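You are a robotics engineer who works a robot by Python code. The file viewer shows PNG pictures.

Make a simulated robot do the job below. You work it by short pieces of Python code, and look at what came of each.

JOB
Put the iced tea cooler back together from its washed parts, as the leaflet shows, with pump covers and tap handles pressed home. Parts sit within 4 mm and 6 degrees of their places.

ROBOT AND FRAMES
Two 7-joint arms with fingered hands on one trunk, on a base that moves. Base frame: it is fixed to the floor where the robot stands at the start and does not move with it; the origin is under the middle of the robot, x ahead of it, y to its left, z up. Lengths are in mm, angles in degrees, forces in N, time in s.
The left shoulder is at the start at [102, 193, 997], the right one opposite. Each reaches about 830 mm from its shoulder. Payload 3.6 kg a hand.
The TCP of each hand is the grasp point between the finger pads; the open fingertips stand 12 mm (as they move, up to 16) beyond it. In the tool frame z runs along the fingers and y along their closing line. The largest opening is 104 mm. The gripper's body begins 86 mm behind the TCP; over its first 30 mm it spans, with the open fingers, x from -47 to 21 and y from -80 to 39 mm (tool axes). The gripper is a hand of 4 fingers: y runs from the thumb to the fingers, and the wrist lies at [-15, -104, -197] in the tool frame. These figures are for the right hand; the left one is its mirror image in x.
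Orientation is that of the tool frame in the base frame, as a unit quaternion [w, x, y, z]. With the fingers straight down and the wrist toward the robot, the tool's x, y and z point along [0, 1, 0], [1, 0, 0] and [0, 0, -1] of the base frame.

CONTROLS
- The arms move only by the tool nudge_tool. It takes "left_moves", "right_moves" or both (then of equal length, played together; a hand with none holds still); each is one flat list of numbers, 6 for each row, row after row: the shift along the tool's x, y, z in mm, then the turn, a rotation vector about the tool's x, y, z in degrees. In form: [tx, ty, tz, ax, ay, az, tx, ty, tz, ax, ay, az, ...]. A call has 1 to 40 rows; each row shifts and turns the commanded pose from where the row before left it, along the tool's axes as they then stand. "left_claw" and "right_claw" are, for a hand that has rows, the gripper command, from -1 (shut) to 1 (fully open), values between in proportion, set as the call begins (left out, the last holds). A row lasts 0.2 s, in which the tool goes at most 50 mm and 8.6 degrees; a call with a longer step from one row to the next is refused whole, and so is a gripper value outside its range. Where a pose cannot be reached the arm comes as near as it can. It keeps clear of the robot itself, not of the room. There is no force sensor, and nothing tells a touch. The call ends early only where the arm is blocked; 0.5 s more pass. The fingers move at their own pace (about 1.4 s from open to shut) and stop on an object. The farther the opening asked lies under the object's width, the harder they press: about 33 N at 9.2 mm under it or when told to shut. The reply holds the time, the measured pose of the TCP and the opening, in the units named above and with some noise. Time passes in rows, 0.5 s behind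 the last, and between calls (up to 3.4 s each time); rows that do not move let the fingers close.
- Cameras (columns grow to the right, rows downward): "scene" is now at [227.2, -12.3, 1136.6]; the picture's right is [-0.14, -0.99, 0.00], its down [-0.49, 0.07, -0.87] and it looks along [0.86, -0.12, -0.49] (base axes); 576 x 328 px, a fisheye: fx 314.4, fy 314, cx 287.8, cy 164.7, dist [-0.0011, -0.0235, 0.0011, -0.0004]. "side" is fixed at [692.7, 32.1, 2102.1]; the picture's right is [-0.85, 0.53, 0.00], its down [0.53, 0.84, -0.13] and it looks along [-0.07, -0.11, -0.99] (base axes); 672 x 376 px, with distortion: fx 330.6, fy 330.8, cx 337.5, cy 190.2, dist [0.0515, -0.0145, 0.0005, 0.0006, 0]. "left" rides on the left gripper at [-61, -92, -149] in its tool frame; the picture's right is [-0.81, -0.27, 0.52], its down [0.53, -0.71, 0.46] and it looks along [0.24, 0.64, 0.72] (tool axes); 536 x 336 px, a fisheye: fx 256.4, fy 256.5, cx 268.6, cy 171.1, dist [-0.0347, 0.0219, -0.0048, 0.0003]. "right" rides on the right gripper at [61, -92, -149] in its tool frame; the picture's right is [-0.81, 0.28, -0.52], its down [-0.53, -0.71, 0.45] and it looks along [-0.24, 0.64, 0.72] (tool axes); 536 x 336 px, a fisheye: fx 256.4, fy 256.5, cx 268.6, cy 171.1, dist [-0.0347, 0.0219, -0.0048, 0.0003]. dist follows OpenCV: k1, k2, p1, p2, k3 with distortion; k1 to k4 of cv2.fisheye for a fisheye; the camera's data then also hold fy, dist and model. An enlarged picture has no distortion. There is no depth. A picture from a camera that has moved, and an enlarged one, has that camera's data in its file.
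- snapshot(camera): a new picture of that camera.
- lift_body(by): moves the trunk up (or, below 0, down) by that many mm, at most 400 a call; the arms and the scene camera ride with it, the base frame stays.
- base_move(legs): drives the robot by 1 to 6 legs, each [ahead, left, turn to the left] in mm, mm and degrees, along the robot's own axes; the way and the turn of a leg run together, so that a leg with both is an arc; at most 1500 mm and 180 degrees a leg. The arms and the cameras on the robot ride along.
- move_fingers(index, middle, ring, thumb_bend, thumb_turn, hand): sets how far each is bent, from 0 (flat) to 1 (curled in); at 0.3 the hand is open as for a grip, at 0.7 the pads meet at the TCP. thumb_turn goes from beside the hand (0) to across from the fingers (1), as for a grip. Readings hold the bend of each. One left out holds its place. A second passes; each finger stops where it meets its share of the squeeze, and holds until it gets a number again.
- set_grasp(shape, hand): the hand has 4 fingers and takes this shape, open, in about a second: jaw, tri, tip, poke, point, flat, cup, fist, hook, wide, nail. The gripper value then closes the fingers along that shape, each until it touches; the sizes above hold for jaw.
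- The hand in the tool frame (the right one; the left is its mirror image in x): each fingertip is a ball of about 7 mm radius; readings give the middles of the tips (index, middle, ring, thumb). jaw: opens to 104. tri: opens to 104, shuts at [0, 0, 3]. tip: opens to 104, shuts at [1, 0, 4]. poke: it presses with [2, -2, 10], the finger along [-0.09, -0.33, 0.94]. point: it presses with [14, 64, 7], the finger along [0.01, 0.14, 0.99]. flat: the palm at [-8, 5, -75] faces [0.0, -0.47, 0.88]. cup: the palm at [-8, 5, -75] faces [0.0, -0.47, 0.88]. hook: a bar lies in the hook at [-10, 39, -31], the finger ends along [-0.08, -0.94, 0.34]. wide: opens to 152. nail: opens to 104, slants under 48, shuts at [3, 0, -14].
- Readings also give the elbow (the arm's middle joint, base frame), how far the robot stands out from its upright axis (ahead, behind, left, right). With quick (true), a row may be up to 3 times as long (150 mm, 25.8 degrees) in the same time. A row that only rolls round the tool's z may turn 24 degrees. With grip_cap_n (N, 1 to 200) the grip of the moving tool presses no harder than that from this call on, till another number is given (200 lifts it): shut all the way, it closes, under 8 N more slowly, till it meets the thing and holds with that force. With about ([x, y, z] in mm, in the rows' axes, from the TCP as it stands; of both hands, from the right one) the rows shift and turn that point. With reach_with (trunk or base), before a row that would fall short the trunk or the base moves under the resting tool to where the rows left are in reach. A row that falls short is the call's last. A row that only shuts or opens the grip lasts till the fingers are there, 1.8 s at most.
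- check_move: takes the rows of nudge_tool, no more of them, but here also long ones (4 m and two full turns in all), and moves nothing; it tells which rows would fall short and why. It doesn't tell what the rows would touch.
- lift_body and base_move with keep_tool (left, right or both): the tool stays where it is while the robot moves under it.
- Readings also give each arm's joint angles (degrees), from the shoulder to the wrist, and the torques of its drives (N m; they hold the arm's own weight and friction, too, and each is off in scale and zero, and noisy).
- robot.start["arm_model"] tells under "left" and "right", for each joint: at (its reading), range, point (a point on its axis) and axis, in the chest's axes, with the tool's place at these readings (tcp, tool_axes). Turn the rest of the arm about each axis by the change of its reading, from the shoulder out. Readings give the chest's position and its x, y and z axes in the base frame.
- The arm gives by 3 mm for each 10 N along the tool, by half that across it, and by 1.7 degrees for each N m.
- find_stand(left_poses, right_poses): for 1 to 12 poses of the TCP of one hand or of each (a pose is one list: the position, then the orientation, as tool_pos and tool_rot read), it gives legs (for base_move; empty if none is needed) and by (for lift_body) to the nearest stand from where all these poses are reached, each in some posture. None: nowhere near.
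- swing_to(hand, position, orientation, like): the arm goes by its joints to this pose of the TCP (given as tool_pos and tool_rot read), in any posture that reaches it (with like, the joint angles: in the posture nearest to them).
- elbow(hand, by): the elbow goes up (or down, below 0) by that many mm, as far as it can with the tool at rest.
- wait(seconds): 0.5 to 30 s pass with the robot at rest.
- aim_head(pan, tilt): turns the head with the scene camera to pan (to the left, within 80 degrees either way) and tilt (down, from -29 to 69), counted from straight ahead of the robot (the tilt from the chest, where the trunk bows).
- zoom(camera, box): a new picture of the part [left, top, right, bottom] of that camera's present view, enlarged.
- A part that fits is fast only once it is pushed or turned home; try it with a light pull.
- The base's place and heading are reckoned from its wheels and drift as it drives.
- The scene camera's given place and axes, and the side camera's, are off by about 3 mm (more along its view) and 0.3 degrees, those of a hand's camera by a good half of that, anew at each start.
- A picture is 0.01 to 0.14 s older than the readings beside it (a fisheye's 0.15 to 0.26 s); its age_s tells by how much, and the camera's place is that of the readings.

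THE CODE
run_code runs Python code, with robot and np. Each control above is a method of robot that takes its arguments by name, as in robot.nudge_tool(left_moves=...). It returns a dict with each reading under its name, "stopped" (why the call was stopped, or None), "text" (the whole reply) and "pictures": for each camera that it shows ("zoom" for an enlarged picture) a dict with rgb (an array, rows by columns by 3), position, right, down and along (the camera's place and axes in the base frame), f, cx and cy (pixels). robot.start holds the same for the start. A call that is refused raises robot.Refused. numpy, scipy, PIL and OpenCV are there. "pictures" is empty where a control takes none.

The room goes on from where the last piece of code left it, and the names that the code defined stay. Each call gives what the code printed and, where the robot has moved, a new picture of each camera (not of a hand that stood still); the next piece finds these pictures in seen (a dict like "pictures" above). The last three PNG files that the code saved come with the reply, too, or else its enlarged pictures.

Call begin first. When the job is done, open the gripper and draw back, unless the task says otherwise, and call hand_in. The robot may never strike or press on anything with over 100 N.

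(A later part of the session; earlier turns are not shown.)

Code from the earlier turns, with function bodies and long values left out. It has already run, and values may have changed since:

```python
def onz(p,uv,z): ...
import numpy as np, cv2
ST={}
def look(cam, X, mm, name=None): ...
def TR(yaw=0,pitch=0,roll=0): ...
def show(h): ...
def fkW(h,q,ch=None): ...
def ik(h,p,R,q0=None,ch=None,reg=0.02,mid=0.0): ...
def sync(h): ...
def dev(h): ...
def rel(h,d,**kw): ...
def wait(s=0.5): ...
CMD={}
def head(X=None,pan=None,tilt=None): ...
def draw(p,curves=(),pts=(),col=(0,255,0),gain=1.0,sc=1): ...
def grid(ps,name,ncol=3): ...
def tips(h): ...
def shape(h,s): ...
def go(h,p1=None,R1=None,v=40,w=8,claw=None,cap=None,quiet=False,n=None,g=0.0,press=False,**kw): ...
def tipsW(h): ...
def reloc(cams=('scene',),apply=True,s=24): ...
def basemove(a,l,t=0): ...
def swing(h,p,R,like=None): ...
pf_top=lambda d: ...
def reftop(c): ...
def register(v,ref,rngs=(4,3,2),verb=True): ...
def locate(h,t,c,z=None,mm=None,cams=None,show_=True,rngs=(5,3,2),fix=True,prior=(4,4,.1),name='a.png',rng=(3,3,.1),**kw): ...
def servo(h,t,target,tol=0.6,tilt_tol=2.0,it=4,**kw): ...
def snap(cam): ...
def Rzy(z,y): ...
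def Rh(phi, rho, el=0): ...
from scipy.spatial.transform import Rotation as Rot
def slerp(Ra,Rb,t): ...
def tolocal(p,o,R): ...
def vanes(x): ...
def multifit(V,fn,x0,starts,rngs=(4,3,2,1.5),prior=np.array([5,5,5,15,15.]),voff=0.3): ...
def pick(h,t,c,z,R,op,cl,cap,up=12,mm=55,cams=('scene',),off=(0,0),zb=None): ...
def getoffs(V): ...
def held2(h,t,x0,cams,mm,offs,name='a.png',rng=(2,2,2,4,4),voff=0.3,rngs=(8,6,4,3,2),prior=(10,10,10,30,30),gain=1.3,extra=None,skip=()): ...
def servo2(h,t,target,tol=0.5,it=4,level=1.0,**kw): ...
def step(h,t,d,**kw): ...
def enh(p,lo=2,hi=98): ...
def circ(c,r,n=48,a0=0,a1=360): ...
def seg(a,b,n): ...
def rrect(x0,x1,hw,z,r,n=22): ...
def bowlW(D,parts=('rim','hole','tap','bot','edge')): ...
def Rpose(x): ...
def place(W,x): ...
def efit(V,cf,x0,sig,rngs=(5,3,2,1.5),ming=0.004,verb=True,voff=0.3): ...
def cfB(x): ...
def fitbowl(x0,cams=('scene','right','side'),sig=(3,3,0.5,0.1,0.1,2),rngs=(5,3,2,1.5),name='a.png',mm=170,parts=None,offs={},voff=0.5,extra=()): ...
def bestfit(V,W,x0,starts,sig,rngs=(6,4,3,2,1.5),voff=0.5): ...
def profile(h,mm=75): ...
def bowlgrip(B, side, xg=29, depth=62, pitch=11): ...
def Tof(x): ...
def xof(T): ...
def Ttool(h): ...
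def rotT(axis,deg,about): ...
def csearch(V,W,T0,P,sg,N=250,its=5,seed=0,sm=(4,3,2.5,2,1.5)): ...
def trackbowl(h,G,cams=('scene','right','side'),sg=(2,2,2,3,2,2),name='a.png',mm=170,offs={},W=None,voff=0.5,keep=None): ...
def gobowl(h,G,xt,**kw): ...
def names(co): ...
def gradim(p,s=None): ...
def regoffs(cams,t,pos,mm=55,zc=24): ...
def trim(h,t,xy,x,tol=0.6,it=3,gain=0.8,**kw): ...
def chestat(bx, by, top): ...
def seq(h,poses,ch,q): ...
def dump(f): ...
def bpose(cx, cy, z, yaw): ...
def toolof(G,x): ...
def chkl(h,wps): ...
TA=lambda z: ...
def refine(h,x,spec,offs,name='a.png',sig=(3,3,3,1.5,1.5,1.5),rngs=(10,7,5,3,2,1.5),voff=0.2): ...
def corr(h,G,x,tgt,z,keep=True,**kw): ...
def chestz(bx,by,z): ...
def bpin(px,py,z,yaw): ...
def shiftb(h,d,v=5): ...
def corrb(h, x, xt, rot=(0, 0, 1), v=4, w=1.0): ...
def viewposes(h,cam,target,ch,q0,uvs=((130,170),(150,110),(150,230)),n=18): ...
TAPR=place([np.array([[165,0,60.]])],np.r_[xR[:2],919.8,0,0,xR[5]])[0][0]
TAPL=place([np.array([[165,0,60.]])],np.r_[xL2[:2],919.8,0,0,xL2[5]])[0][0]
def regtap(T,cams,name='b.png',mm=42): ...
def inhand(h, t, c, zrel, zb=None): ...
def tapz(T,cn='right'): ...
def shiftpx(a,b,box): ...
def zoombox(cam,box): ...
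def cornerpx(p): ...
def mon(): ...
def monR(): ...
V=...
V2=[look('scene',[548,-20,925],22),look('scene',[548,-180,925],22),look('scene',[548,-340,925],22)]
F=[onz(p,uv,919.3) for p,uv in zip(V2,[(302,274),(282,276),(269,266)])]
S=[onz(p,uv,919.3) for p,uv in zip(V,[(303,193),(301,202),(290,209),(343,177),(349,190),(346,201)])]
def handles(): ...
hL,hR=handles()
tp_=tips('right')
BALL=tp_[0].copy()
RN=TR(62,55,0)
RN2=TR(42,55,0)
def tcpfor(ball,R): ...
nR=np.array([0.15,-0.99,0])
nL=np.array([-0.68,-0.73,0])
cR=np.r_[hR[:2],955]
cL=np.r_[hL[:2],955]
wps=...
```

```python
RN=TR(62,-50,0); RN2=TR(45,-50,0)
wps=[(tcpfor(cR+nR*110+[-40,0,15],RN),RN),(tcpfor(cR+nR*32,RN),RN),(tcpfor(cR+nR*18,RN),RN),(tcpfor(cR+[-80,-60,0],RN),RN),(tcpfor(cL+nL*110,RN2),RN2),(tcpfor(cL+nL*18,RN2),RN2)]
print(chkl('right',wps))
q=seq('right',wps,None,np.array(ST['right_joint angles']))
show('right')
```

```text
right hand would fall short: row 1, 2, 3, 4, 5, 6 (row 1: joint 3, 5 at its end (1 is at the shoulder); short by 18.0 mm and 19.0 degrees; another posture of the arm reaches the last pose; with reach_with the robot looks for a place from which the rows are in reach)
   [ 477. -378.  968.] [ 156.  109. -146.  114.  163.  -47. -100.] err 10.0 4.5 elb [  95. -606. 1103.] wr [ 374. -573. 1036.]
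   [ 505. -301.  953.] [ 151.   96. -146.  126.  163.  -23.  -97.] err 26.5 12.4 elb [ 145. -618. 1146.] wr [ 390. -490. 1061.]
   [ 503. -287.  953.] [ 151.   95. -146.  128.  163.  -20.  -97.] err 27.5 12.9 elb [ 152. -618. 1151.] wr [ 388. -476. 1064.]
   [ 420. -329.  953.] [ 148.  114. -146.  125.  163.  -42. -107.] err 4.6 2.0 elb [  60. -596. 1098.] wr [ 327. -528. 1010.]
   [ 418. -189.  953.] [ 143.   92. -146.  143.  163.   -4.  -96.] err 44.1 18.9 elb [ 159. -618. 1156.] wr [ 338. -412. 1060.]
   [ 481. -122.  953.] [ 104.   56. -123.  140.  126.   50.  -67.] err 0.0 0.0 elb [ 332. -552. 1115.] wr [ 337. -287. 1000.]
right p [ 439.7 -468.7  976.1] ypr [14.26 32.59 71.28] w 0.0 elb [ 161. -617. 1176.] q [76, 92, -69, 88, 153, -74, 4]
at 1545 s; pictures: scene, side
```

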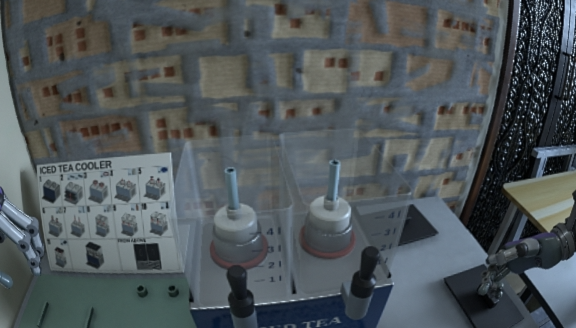

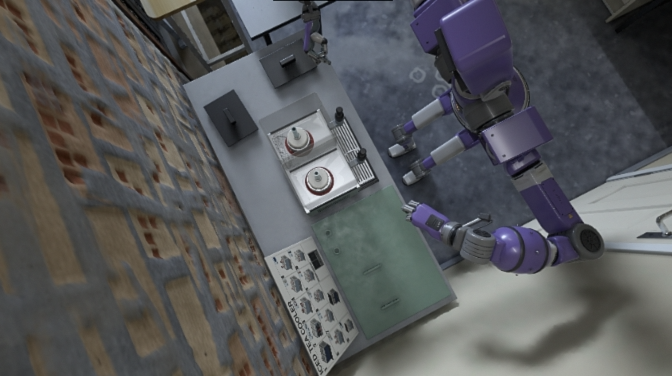

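```python
HS=np.array([(3,20,-20,10),(4,33,-45,11),(5,28,-85,13),(-12,30,-45,12),(-29,30,-45,12),(-8,0,-40,9),(-25,-5,-50,9),(12,0,-39,9),(10,-30,-55,14),(5,-40,-90,22),(-12,15,-90,30),(-32,10,-90,15),(-12,-25,-130,36),(-14,-65,-165,40),(-15,-104,-197,50),(61,-92,-149,25),(30,-95,-165,25)],float)
def dbox(P,lo,hi): return np.linalg.norm(np.maximum(np.maximum(np.array(lo)-P,P-np.array(hi)),0),axis=1)
def clear(p,R,S=HS):
    P=p+S[:,:3]@R.T; d=[dbox(P,[540,-343,722],[757,-17,1097]),dbox(P,[435,-343,722],[540,-17,765])]
    for c in (hL,hR):
        r=np.maximum(np.linalg.norm(P[:,:2]-c[:2],axis=1)-16,0); dz=np.maximum(np.maximum(920-P[:,2],P[:,2]-1056),0); d.append(np.hypot(r,dz))
    return (np.min(d,0)-S[:,3]).min()
def Rz_(az,el,spin):
    return TR(az,-(90-el),0)@Rot.from_euler('z',spin,degrees=True).as_matrix()
qn=np.array(ST['right_joint angles']); rngq=np.array(robot.start['arm_model']['right']['range'])
for nm,ball in (('R',cR+nR*20),('L',cL+nL*20)):
    out=[]
    for az in (40,55,70,85):
        for el in (10,25,40):
            for sp in (30,60,90,120):
                for sg in (1,-1):
                    R=Rz_(az,el,sg*sp); p=tcpfor(ball,R); c=clear(p,R)
                    if c<6: continue
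                    q,e,f=ik('right',p,R,qn)
                    if e<0.5 and f<0.5:
                        m=np.minimum(q-rngq[:,0],rngq[:,1]-q).min(); out.append((round(np.abs(q-qn).sum()),az,el,sg*sp,round(c),round(m),q.round(),fkW('right',q)[2][5].round()))
    out.sort(key=lambda r:r[0]); print(nm)
    for r in [r for r in out if r[5]>=18][:8]: print('  ',r)
```

```text
R
   (305, 55, 25, -60, 7, 21, array([  34.,   58.,  -13.,  103.,  143.,  -70., -138.]), array([ 475., -506., 1003.]))
   (316, 40, 10, 30, 13, 22, array([ 41.,  71., -71., 122.,  79.,  65.,  -6.]), array([ 314., -391.,  888.]))
   (334, 55, 10, -60, 11, 20, array([  30.,   45.,   -5.,   96.,  144.,  -79., -148.]), array([ 472., -510.,  950.]))
   (378, 55, 10, 30, 14, 22, array([  5.,  20.,  11., 114., 142., -41., -79.]), array([ 348., -436.,  888.]))
   (390, 40, 10, -60, 7, 30, array([  17.,   35.,   10.,  109.,  132.,  -68., -142.]), array([ 415., -494.,  950.]))
   (390, 55, 25, 30, 10, 20, array([  1.,  33.,  11., 124., 126., -27., -61.]), array([ 342., -445.,  946.]))
   (391, 40, 10, -30, 7, 26, array([  12.,   24.,   13.,  108.,  138.,  -62., -126.]), array([ 386., -473.,  904.]))
L
   (327, 55, 25, -60, 6, 24, array([  45.,   49.,  -36.,  120.,  125.,  -43., -124.]), array([ 453., -340., 1003.]))
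   (360, 55, 10, -60, 13, 28, array([  33.,   37.,  -24.,  113.,  131.,  -54., -144.]), array([ 450., -345.,  950.]))
   (360, 55, 25, -30, 12, 22, array([  28.,   40.,  -24.,  122.,  125.,  -35., -110.]), array([ 414., -337.,  961.]))
   (362, 70, 10, 30, 13, 27, array([ 13.,  21., -15., 117., 137., -32., -83.]), array([ 371., -307.,  888.]))
   (372, 55, 10, -30, 16, 28, array([  22.,   26.,  -16.,  112.,  136.,  -51., -130.]), array([ 417., -332.,  904.]))
   (384, 40, 10, 30, 15, 20, array([ 28.,  39., -61., 124.,  79.,  49., -37.]), array([ 291., -225.,  888.]))
   (413, 40, 10, -60, 17, 20, array([  21.,   35.,  -20.,  124.,  119.,  -38., -141.]), array([ 392., -329.,  950.]))
   (415, 55, 10, 30, 15, 21, array([  3.,   7., -12., 123., 129., -26., -89.]), array([ 326., -271.,  888.]))
at 1545 s; pictures: none, as the robot has not moved
```

```python
ch=chestz(-40,-160,1185)
qn=np.array([70,60,-70,100,100,-20,0.])
out=[]
for az in (30,45,60,75):
    for el in (15,30,45):
        for sp in (-60,-30,0,30,60,90):
            R=Rz_(az,el,sp); ok=True; rr=[]
            for ball in (cR+nR*20,cL+nL*20):
                p=tcpfor(ball,R); c=clear(p,R)
                q,e,f=ik('right',p,R,qn,ch=ch); m=np.minimum(q-rngq[:,0],rngq[:,1]-q).min()
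                rr.append((round(c),round(m) if e<0.5 and f<0.5 else -1,q.round()))
            out.append((az,el,sp,rr))
for i,nm in enumerate('RL'):
    o=[r for r in out if r[3][i][0]>=8 and r[3][i][1]>=20]; o.sort(key=lambda r:np.abs(r[3][i][2]-qn).sum()); print(nm)
    for r in o[:7]: print('  ',r[:3],r[3][i])
```

```text
R
   (60, 15, 60) (17, 33, array([ 53.,  60., -58., 111., 101.,  26.,  12.]))
   (75, 15, 90) (9, 30, array([ 75.,  67., -76., 112., 134.,  10.,  15.]))
   (45, 15, 30) (12, 37, array([ 52.,  56., -61., 107.,  83.,  39.,  -3.]))
   (60, 30, 30) (9, 38, array([ 74.,  65., -78., 106.,  68.,  23.,  23.]))
   (45, 30, 30) (8, 27, array([ 63.,  63., -68., 117., 115.,  30., -30.]))
   (45, 15, 0) (8, 48, array([ 67.,  58., -76.,  96.,  56.,  47.,   4.]))
   (60, 15, 30) (12, 47, array([ 69.,  59., -78.,  97.,  62.,  43.,  30.]))
L
   (75, 15, 60) (12, 36, array([ 62.,  41., -66., 108., 112.,  18.,  -7.]))
   (60, 15, 30) (13, 40, array([ 58.,  37., -66., 104.,  79.,  28.,  -7.]))
   (30, 30, -60) (11, 31, array([ 75.,  44., -69., 113.,  52., -10., -41.]))
   (45, 30, -30) (9, 37, array([ 82.,  46., -83., 107.,  59.,  13., -23.]))
   (45, 15, 0) (13, 41, array([ 58.,  37., -67., 103.,  68.,  32., -27.]))
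   (30, 15, -60) (15, 35, array([ 69.,  44., -71., 109.,  50.,   8., -53.]))
   (60, 15, 0) (13, 51, array([ 75.,  40., -85.,  93.,  53.,  41.,   4.]))
at 1545 s; pictures: none, as the robot has not moved
```

```python
r=basemove(-120,-55,0)
head(pan=15,tilt=25); wait(0.5); reloc()
sync('left'); sync('right'); show('right')
RN=Rz_(60,15,45)
wps=[(tcpfor(cR+nR*110+[-70,0,5],RN),RN),(tcpfor(cR+nR*40+[-10,0,0],RN),RN),(tcpfor(cR+nR*18,RN),RN),(tcpfor(cR+[-70,-50,0],RN),RN),(tcpfor(cL+[-90,-110,0],RN),RN),(tcpfor(cL+nL*18,RN),RN)]
print(chkl('right',wps)); print([round(clear(*w)) for w in wps])
q=seq('right',wps,None,np.array(ST['right_joint angles']))
```

```text
base [ -44.24 -163.65    0.  ] -0.42859500107759096
reloc [ 2.24  1.01 -0.07 -0.22] [('scene', 94), ('scene', 21), ('scene', 17)] med px 0.09
right p [ 319.1 -521.7  976.4] ypr [14.26 32.45 71.22] w 0.0 elb [  38. -668. 1174.] q [76, 92, -69, 88, 153, -74, 4]
right hand would fall short: row 1, 2, 3, 4, 5, 6 (row 1: joint 3, 5 at its end (1 is at the shoulder); short by 100.0 mm and 41.0 degrees; another posture of the arm reaches the last pose; with reach_with the robot looks for a place from which the rows are in reach)
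[96, 26, 14, 75, 59, 12]
   [ 444. -375.  956.] [ 14.  35.   6. 109. 140. -29. -56.] err 0.0 0.0 elb [  -6. -537.  923.] wr [ 283. -527.  926.]
   [ 493. -306.  951.] [ 26.  31.  -8. 105. 134. -20. -56.] err 0.0 0.0 elb [  49. -514.  907.] wr [ 332. -458.  921.]
   [ 500. -284.  951.] [ 29.  30. -12. 105. 133. -17. -55.] err 0.0 0.0 elb [  59. -506.  904.] wr [ 339. -436.  921.]
   [ 427. -316.  951.] [ 12.  31.  -0. 116. 135. -22. -57.] err 0.0 0.0 elb [ -19. -518.  912.] wr [ 266. -468.  921.]
   [ 401. -216.  951.] [ 13.  27. -16. 124. 128.  -7. -61.] err 0.0 0.0 elb [ -20. -492.  898.] wr [ 241. -368.  921.]
   [ 479. -119.  951.] [ 35.  19. -35. 109. 128.   4. -65.] err 0.0 0.0 elb [  88. -442.  882.] wr [ 318. -271.  921.]
at 1550 s; pictures: scene, right, left, side, 4854_zoom.png, 4857_zoom.png, 4860_zoom.png
```

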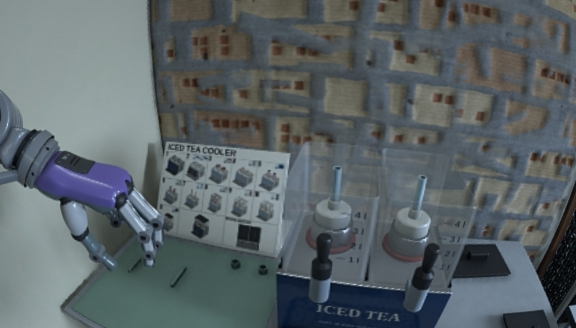

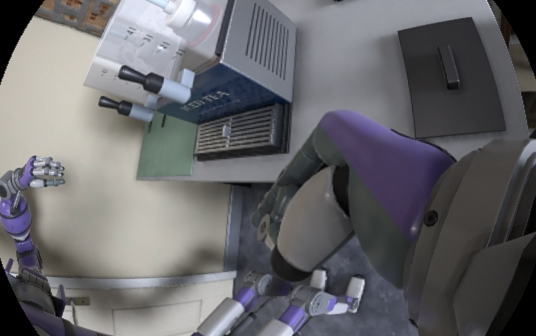

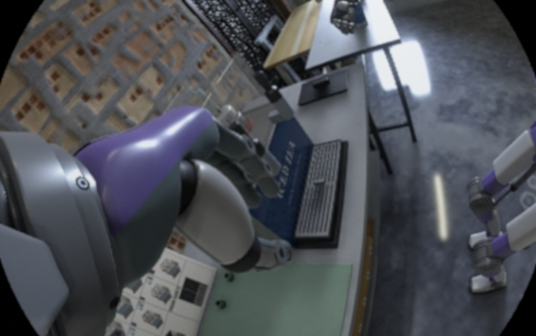

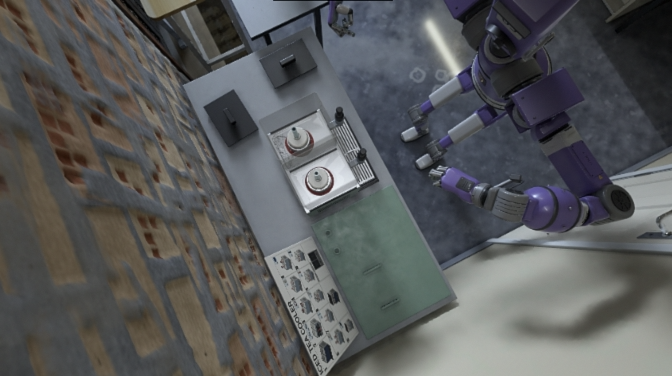

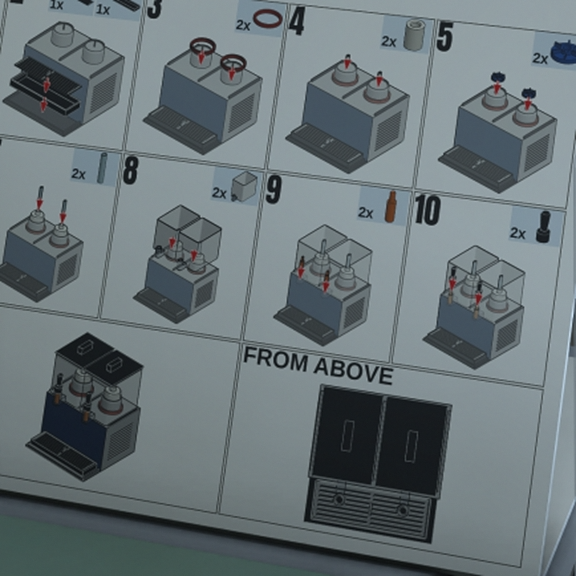

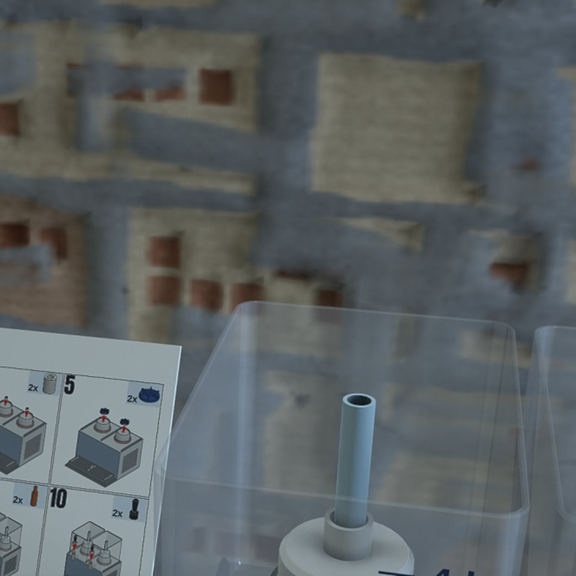

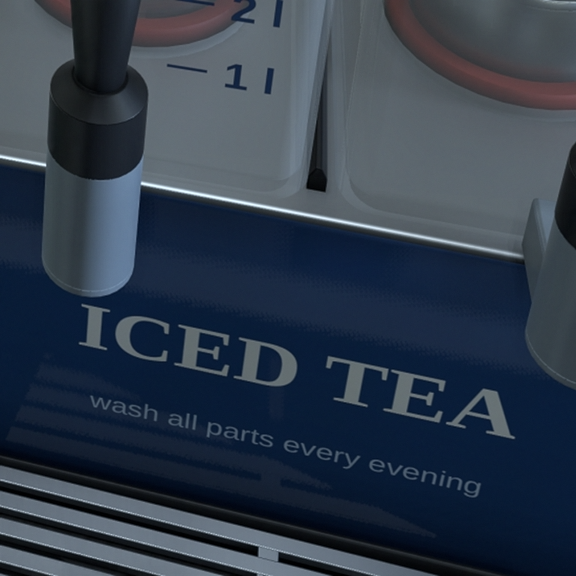

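```python
p1=np.array([370,-400,960.])
q1,e,f=ik('right',p1,RN,np.array([45,55,-50,115,90,30,0.])); print(q1.round(),e,f)
q0=np.array(ST['right_joint angles']); okk=True
for s in np.linspace(0,1,7):
    oo=fkW('right',q0+(q1-q0)*s); c=clear(np.array(oo[0]),np.array(oo[1])); print(round(s,2),np.round(oo[0]),'elb',oo[2][3].round(),'wr',oo[2][5].round(),round(c))
    okk&=c>60 and oo[0][2]>850
if okk:
    swing('right',p1,RN,like=q1)
    print(chkl('right',wps))
```

```text
[ 35.  87. -60. 117.  65.  55.  38.] 0.006680612561684723 0.004192100353235684
0.0 [ 320. -521.  977.] elb [  41. -669. 1175.] wr [ 307. -722. 1074.] 261
0.17 [ 350. -534.  894.] elb [  44. -669. 1170.] wr [ 303. -694. 1043.] 243
0.33 [ 379. -549.  843.] elb [  46. -668. 1164.] wr [ 294. -665. 1014.] 232
0.5 [ 409. -546.  829.] elb [  48. -668. 1158.] wr [ 279. -636.  987.] 223
0.67 [ 427. -514.  848.] elb [  47. -667. 1151.] wr [ 259. -607.  963.] 201
0.83 [ 418. -459.  895.] elb [  46. -667. 1144.] wr [ 236. -579.  944.] 165
1.0 [ 370. -400.  960.] elb [  43. -666. 1137.] wr [ 209. -552.  929.] 174
at 1550 s; pictures: none, as the robot has not moved
```

```python
rel('right',[-10,0,70],v=30,quiet=True)
p1=np.array([360,-400,1030.])
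q1,e,f=ik('right',p1,RN,np.array([40,75,-55,115,75,45,30.])); print(q1.round(),e,f)
q0=np.array(ST['right_joint angles']); okk=True
for s in np.linspace(0,1,7):
    oo=fkW('right',q0+(q1-q0)*s); c=clear(np.array(oo[0]),np.array(oo[1])); print(round(s,2),np.round(oo[0]),'elb',oo[2][3].round(),'wr',oo[2][5].round(),round(c))
    okk&=c>60 and oo[0][2]>850
if okk:
    swing('right',p1,RN,like=q1)
    print(chkl('right',wps))
```

```text
[ 39. 100. -60. 128.  73.  55.  37.] 0.003950464239203828 0.000592615666032447
0.0 [ 311. -522. 1047.] elb [  18. -669. 1198.] wr [ 298. -722. 1145.] 267
0.17 [ 350. -532.  969.] elb [  20. -668. 1199.] wr [ 295. -694. 1113.] 255
0.33 [ 383. -546.  920.] elb [  22. -668. 1201.] wr [ 286. -665. 1083.] 250
0.5 [ 410. -543.  907.] elb [  24. -668. 1203.] wr [ 271. -636. 1056.] 235
0.67 [ 423. -513.  925.] elb [  26. -668. 1204.] wr [ 251. -607. 1032.] 203
0.83 [ 409. -458.  968.] elb [  29. -668. 1205.] wr [ 227. -579. 1013.] 171
1.0 [ 360. -400. 1030.] elb [  32. -668. 1206.] wr [ 199. -552.  999.] 183
Traceback (most recent call last):
  File "code286", line 9, in <module>
    swing('right',p1,RN,like=q1)
    ~~~~~^^^^^^^^^^^^^^^^^^^^^^^
  File "code68", line 9, in swing
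    r=upd(robot.swing_to(**a)); e=extra(r)
          ~~~~~~~~~~~~~~^^^^^
Refused: it found no way there; nothing moved
at 1551 s; pictures: scene, right, side
```

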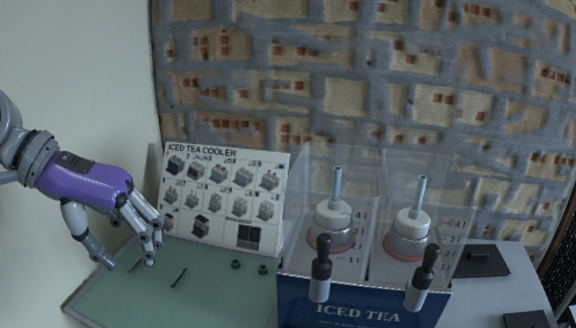

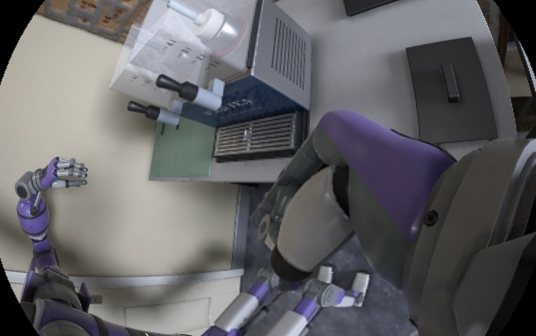

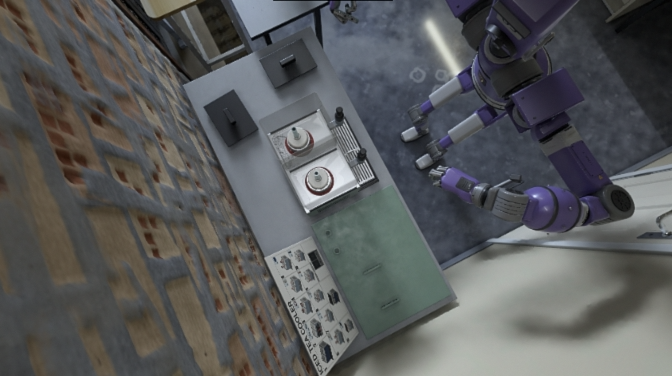

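```python
path=[]
for s in np.linspace(0,1,7)[1:]:
    oo=fkW('right',q0+(q1-q0)*s); path.append((np.array(oo[0]),np.array(oo[1])))
t=chkl('right',path+wps); print(t)
if 'every row is in reach' in str(t):
    for p,R in path: go('right',p,R,v=30,w=7,quiet=True)
    go('right',*wps[0],v=25); 
```

```text
every row is in reach
right p [ 443.3 -374.1  955.8] ypr [-15.63 -42.9   69.18] w 0.0 elb [  90. -654. 1099.] q [66, 76, -82, 109, 70, 46, 38]
   dev [-0.5  0.8 -0.5] [ 0.    0.19 -0.18]
at 1560 s; pictures: scene, right, side
```

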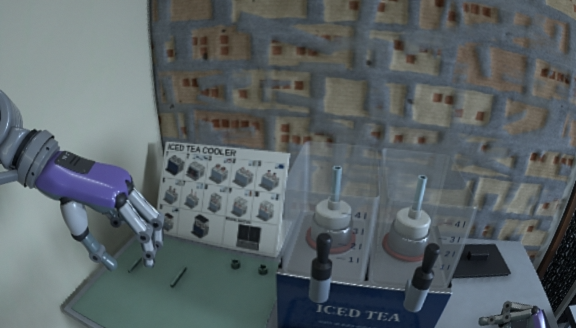

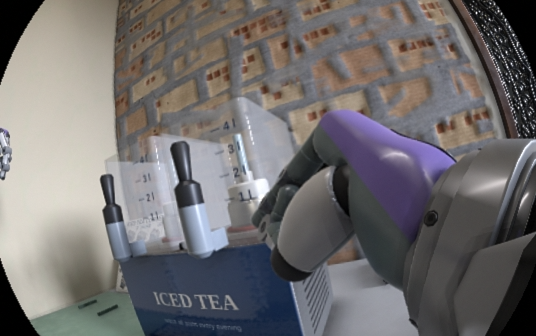

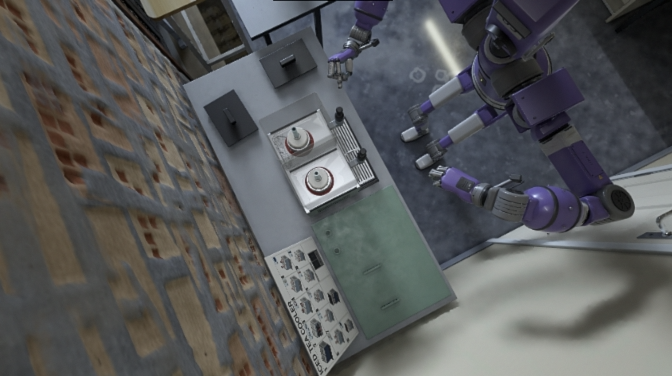

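```python
go('right',*wps[1],v=15,quiet=True)
go('right',tcpfor(cR+nR*29,RN),RN,v=4); head(pan=-5,tilt=25); wait(0.5)
def hpos(T,nm='h.png'):
    x,_=held2('left','h',[T[0],T[1],979.2,0,0],cams=('side',),mm=55,offs={'side':np.array([0.7,0.55,-0.15])},rng=(2,2,.01,.01,.01),prior=(5,5,.02,.02,.02),name=nm,voff=0.0); return x
h0R=hpos(hR); h0L=hpos(hL)
ps=[look('scene',cR+nR*20,60),look('side',cR+nR*20,60),look('right',cR+nR*15,50)]
grid([draw(enh(p,1,99),[],tipsW('right')) for p in ps],'a.png')
```

```text
right p [ 503.2 -293.9  951.7] ypr [-15.71 -42.93  69.3 ] w 0.0 elb [ 143. -613. 1048.] q [68, 61, -76, 104, 79, 36, 26]
   dev [1.5 0.7 0.4] [ 0.08  0.14 -0.19]
fit [ 501.92 -262.88  979.2     0.      0.  ] ['side 112/228'] []
fit [ 496.22 -103.19  979.2    -0.      0.  ] ['side 128/225'] []
at 1565 s; pictures: scene, right, side, h.png, a.png
```

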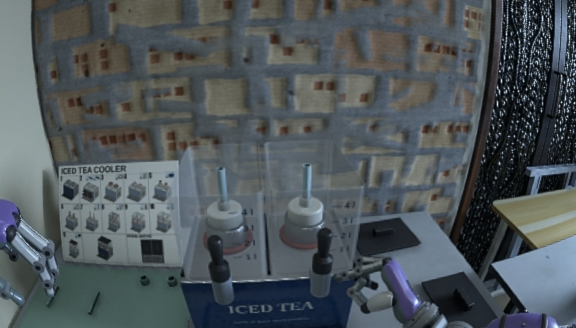

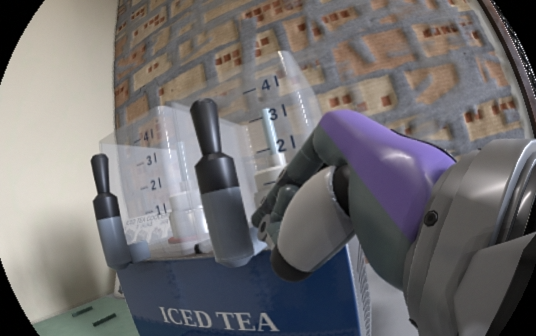

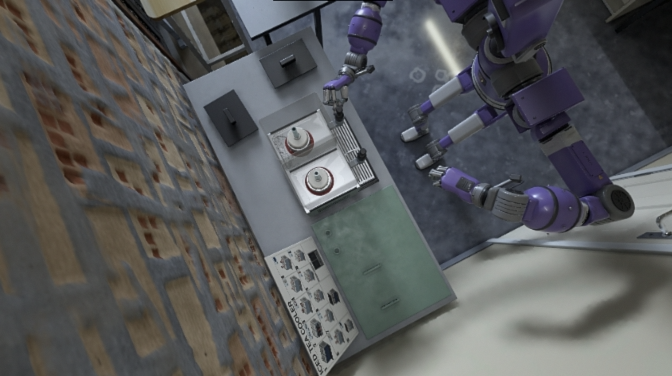

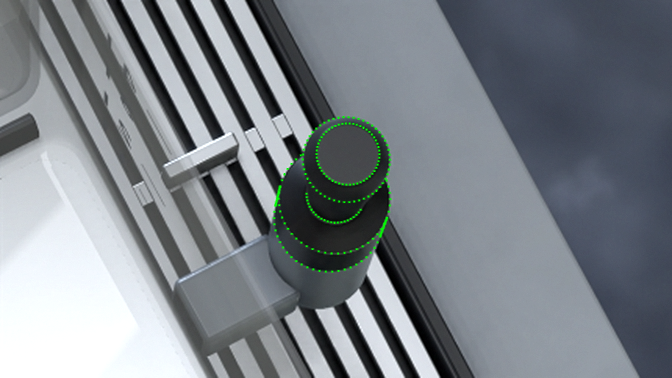

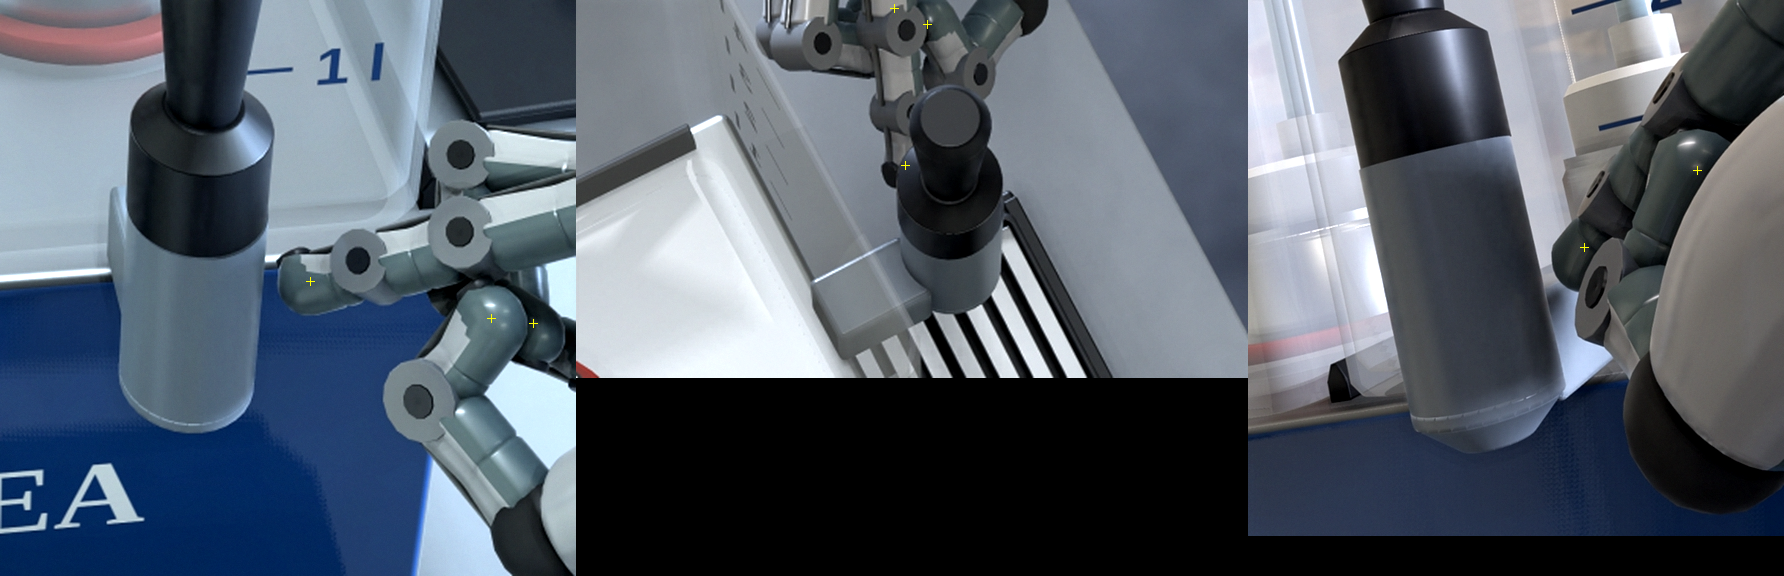

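```python
u=np.array([-0.3,0.954,0])
rel('right',u*3,v=1,quiet=True,press=True)
for k in range(8):
    rel('right',u*0.8,v=1,quiet=True,press=True); wait(0.5)
    x=hpos(h0R); dx=x[:2]-h0R[:2]; print(k,dx.round(2))
    if dx[1]>1.45: break
rel('right',-u*12,v=3,quiet=True); wait(0.5)
x=hpos(h0R); print((x[:2]-h0R[:2]).round(2))
```

```text
fit [ 501.96 -262.92  979.2    -0.     -0.  ] ['side 113/228'] []
0 [ 0.04 -0.04]
fit [ 501.93 -262.89  979.2     0.      0.  ] ['side 113/228'] []
1 [ 0.01 -0.01]
fit [ 501.94 -262.9   979.2    -0.      0.  ] ['side 109/228'] []
2 [ 0.02 -0.02]
fit [ 501.94 -262.9   979.2    -0.      0.  ] ['side 109/228'] []
3 [ 0.01 -0.02]
fit [ 501.93 -262.88  979.2    -0.     -0.  ] ['side 110/228'] []
4 [ 0.01 -0.  ]
fit [ 501.95 -262.58  979.2    -0.      0.  ] ['side 105/228'] []
5 [0.02 0.3 ]
fit [ 501.81 -261.77  979.2    -0.      0.  ] ['side 106/228'] []
6 [-0.11  1.11]
fit [ 501.73 -260.56  979.2    -0.     -0.  ] ['side 109/228'] []
7 [-0.2   2.31]
fit [ 501.69 -260.51  979.2     0.     -0.  ] ['side 116/228'] []
[-0.23  2.37]
at 1576 s; pictures: scene, right, side, h.png
```

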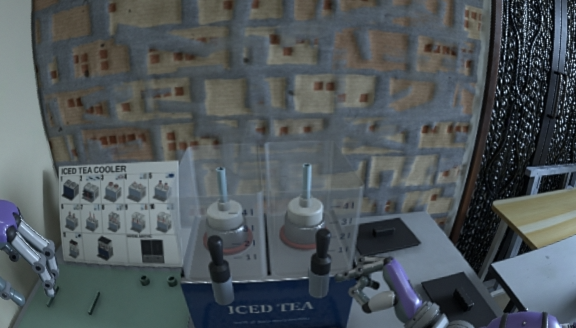

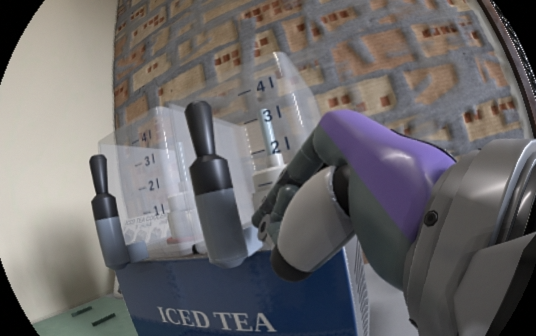

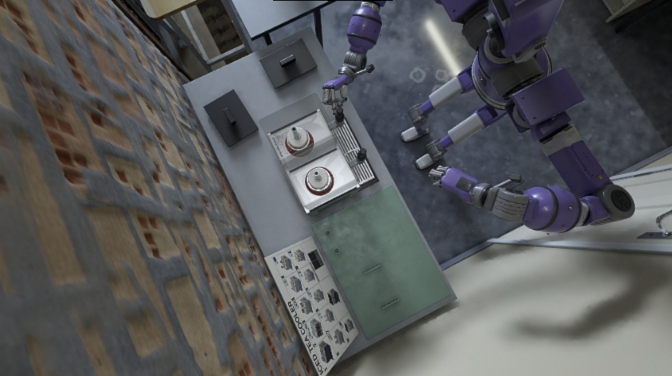

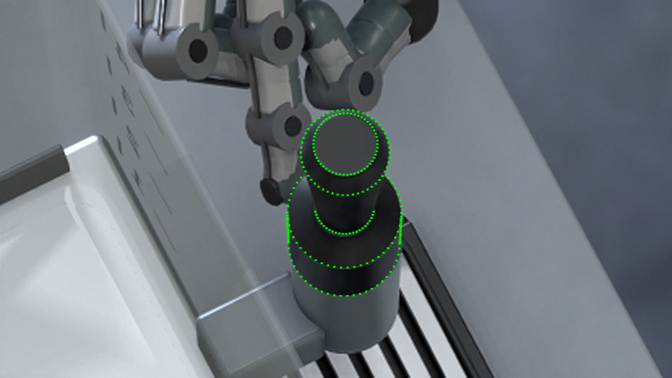

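```python
nL=np.array([-0.82,-0.57,0])
print(round(clear(tcpfor(cL+nL*19,RN),RN)))
go('right',tcpfor(cR+[-20,-50,0],RN),RN,v=10,quiet=True)
go('right',*wps[3],v=20,quiet=True)
go('right',*wps[4],v=20,quiet=True)
go('right',tcpfor(cL+nL*45,RN),RN,v=15,quiet=True)
go('right',tcpfor(cL+nL*29,RN),RN,v=4); head(pan=5,tilt=25); wait(0.5)
h0L=hpos(hL)
ps=[look('scene',cL+nL*20,60),look('side',cL+nL*20,60),look('right',cL+nL*15,50)]
grid([draw(enh(p,1,99),[],tipsW('right')) for p in ps],'a.png')
```

```text
11
right p [ 467.7 -121.8  951.1] ypr [-15.63 -42.91  69.38] w 0.0 elb [ 187. -532.  976.] q [65, 39, -78, 111, 108, 40, -20]
   dev [ 0.   0.8 -0.2] [ 0.14  0.14 -0.05]
fit [ 496.21 -103.21  979.2    -0.      0.  ] ['side 124/225'] []
at 1585 s; pictures: scene, right, side, h.png, a.png
```

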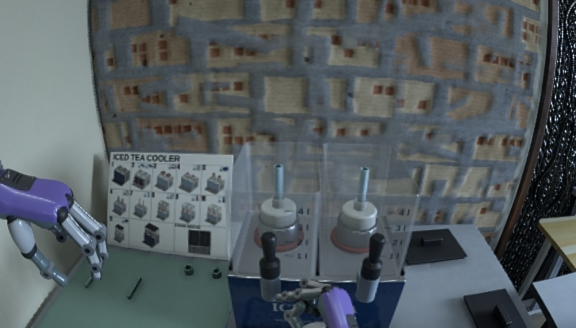

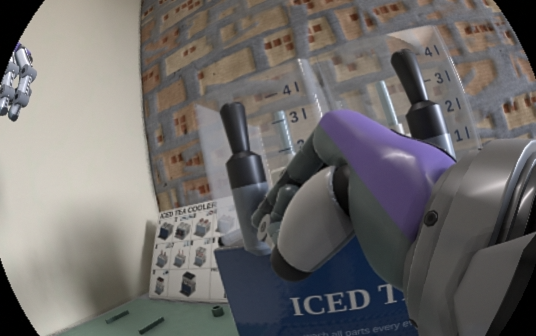

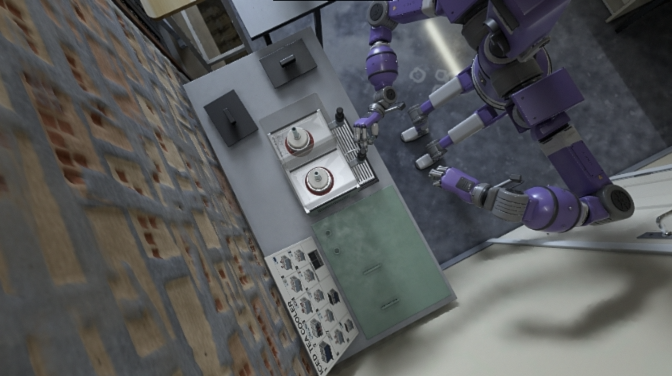

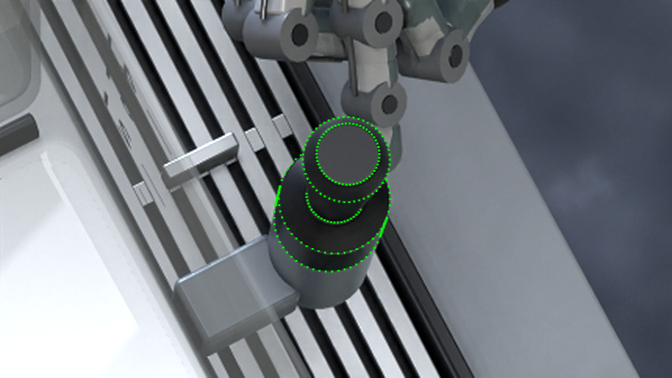

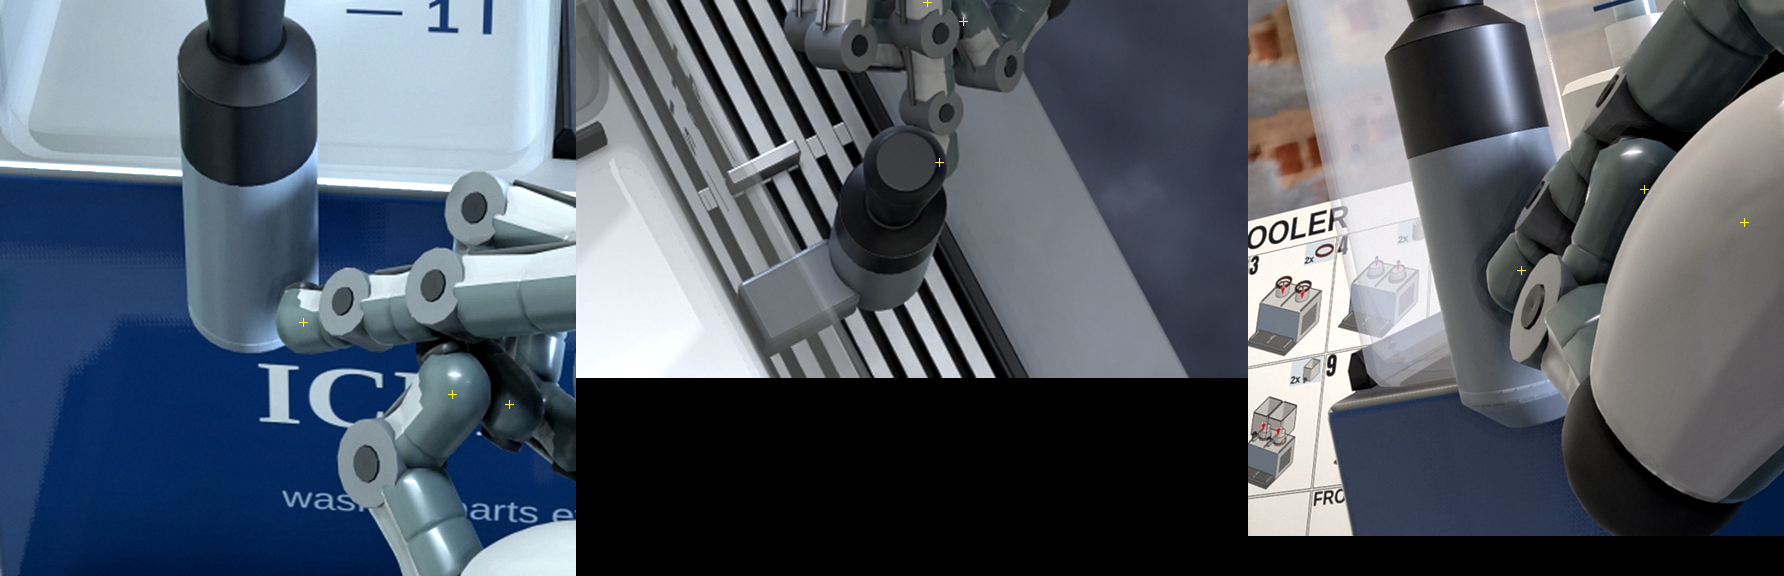

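```python
u=np.array([0.9,0.436,0])
rel('right',u*3,v=1,quiet=True,press=True)
for k in range(12):
    rel('right',u*0.7,v=1,quiet=True,press=True); wait(0.5)
    x=hpos(h0L); dx=x[:2]-h0L[:2]; print(k,dx.round(2),dev('right')[0].round(1))
    if dx[1]>1.9 or dx[0]>2.0: break
rel('right',-u*10,v=3,quiet=True); wait(0.5)
x=hpos(h0L); print((x[:2]-h0L[:2]).round(2))
```

```text
fit [ 496.16 -103.22  979.2     0.      0.  ] ['side 121/225'] []
0 [-0.05 -0.01] [ 2.3 -0.   1.5]
fit [ 496.16 -103.2   979.2    -0.      0.  ] ['side 126/225'] []
1 [-0.05  0.01] [2.3 1.8 1.5]
fit [ 496.17 -103.2   979.2    -0.      0.  ] ['side 128/225'] []
2 [-0.04  0.01] [1.6 1.4 1.4]
fit [ 496.18 -103.21  979.2    -0.      0.  ] ['side 126/225'] []
3 [-0.03 -0.01] [ 1.5 -0.5  1.1]
fit [ 496.19 -103.22  979.2    -0.      0.  ] ['side 126/225'] []
4 [-0.02 -0.01] [0.3 0.3 0.8]
fit [ 496.2  -103.21  979.2    -0.      0.  ] ['side 125/225'] []
5 [-0.01 -0.01] [ 1.1 -0.8  1.6]
fit [ 496.19 -103.19  979.2    -0.      0.  ] ['side 118/225'] []
6 [-0.02  0.02] [0.8 1.4 1.3]
fit [ 496.35 -102.97  979.2    -0.      0.  ] ['side 129/225'] []
7 [0.14 0.24] [ 0.4 -0.2  0.6]
fit [ 498.1  -100.31  979.2    -0.      0.  ] ['side 132/224'] []
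8 [1.89 2.9 ] [ 0.3 -0.6  0.7]
fit [ 498.14 -100.26  979.2    -0.      0.  ] ['side 129/224'] []
[1.93 2.95]
at 1597 s; pictures: scene, side, h.png
```

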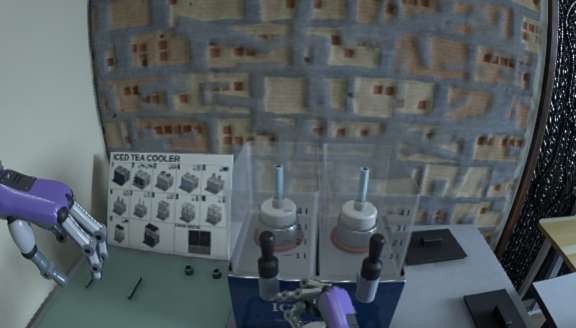

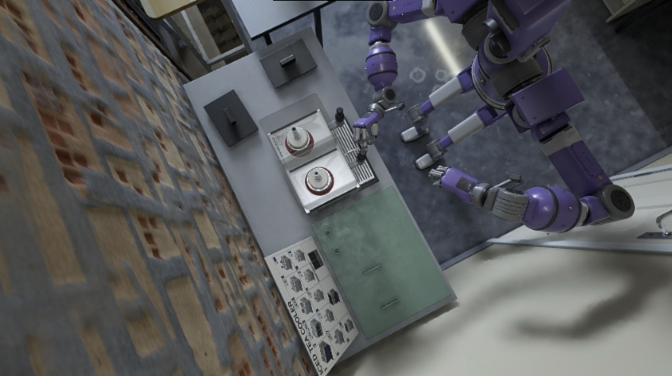

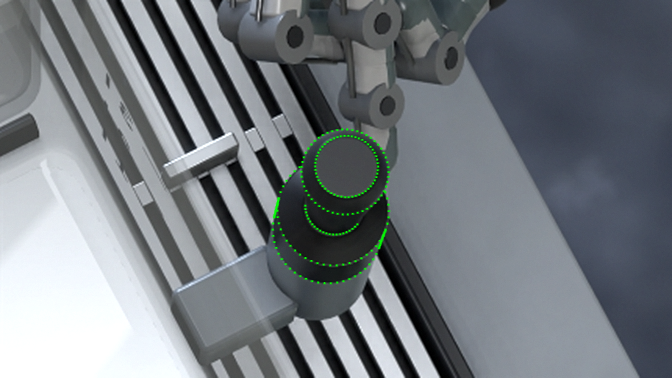

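```python
go('right',tcpfor(cL+[-95,-90,0],RN),RN,v=15,quiet=True)
go('right',[370,-380,1000],RN,v=30,quiet=True)
qn=np.array(ST['right_joint angles'])
RV=TR(60,0,0); pv=np.array([400,-480,980.])
print(chkl('right',[(pv,RV)]))
q1,e,f=ik('right',pv,RV,np.array([100,70,-80,100,100,-50,0.])); print(qn,q1.round(),e,f)
head(pan=25,tilt=25); wait(0.5)
a=look('scene',[812,395,770],50); b=look('scene',[812,300,770],50); c=look('scene',[812,125,770],55)
head(pan=-30,tilt=30); wait(0.5)
grid([a['rgb'],b['rgb'],c['rgb']]+[enh(look(cn,X,mm),1,97)['rgb'] for cn,X,mm in (('scene',[543,-662,735],130),('scene',[881,-550,735],130),('side',[543,-662,735],130),('side',[881,-550,735],130))],'a.png',4)
```

```text
every row is in reach
[ 56.3  91.1 -76.9 125.4  72.3  50.6  33. ] [103.  84. -75. 107. 113. -63. -43.] 0.004448048626964763 0.00353296033894368
at 1605 s; pictures: scene, right, side, a.png
```

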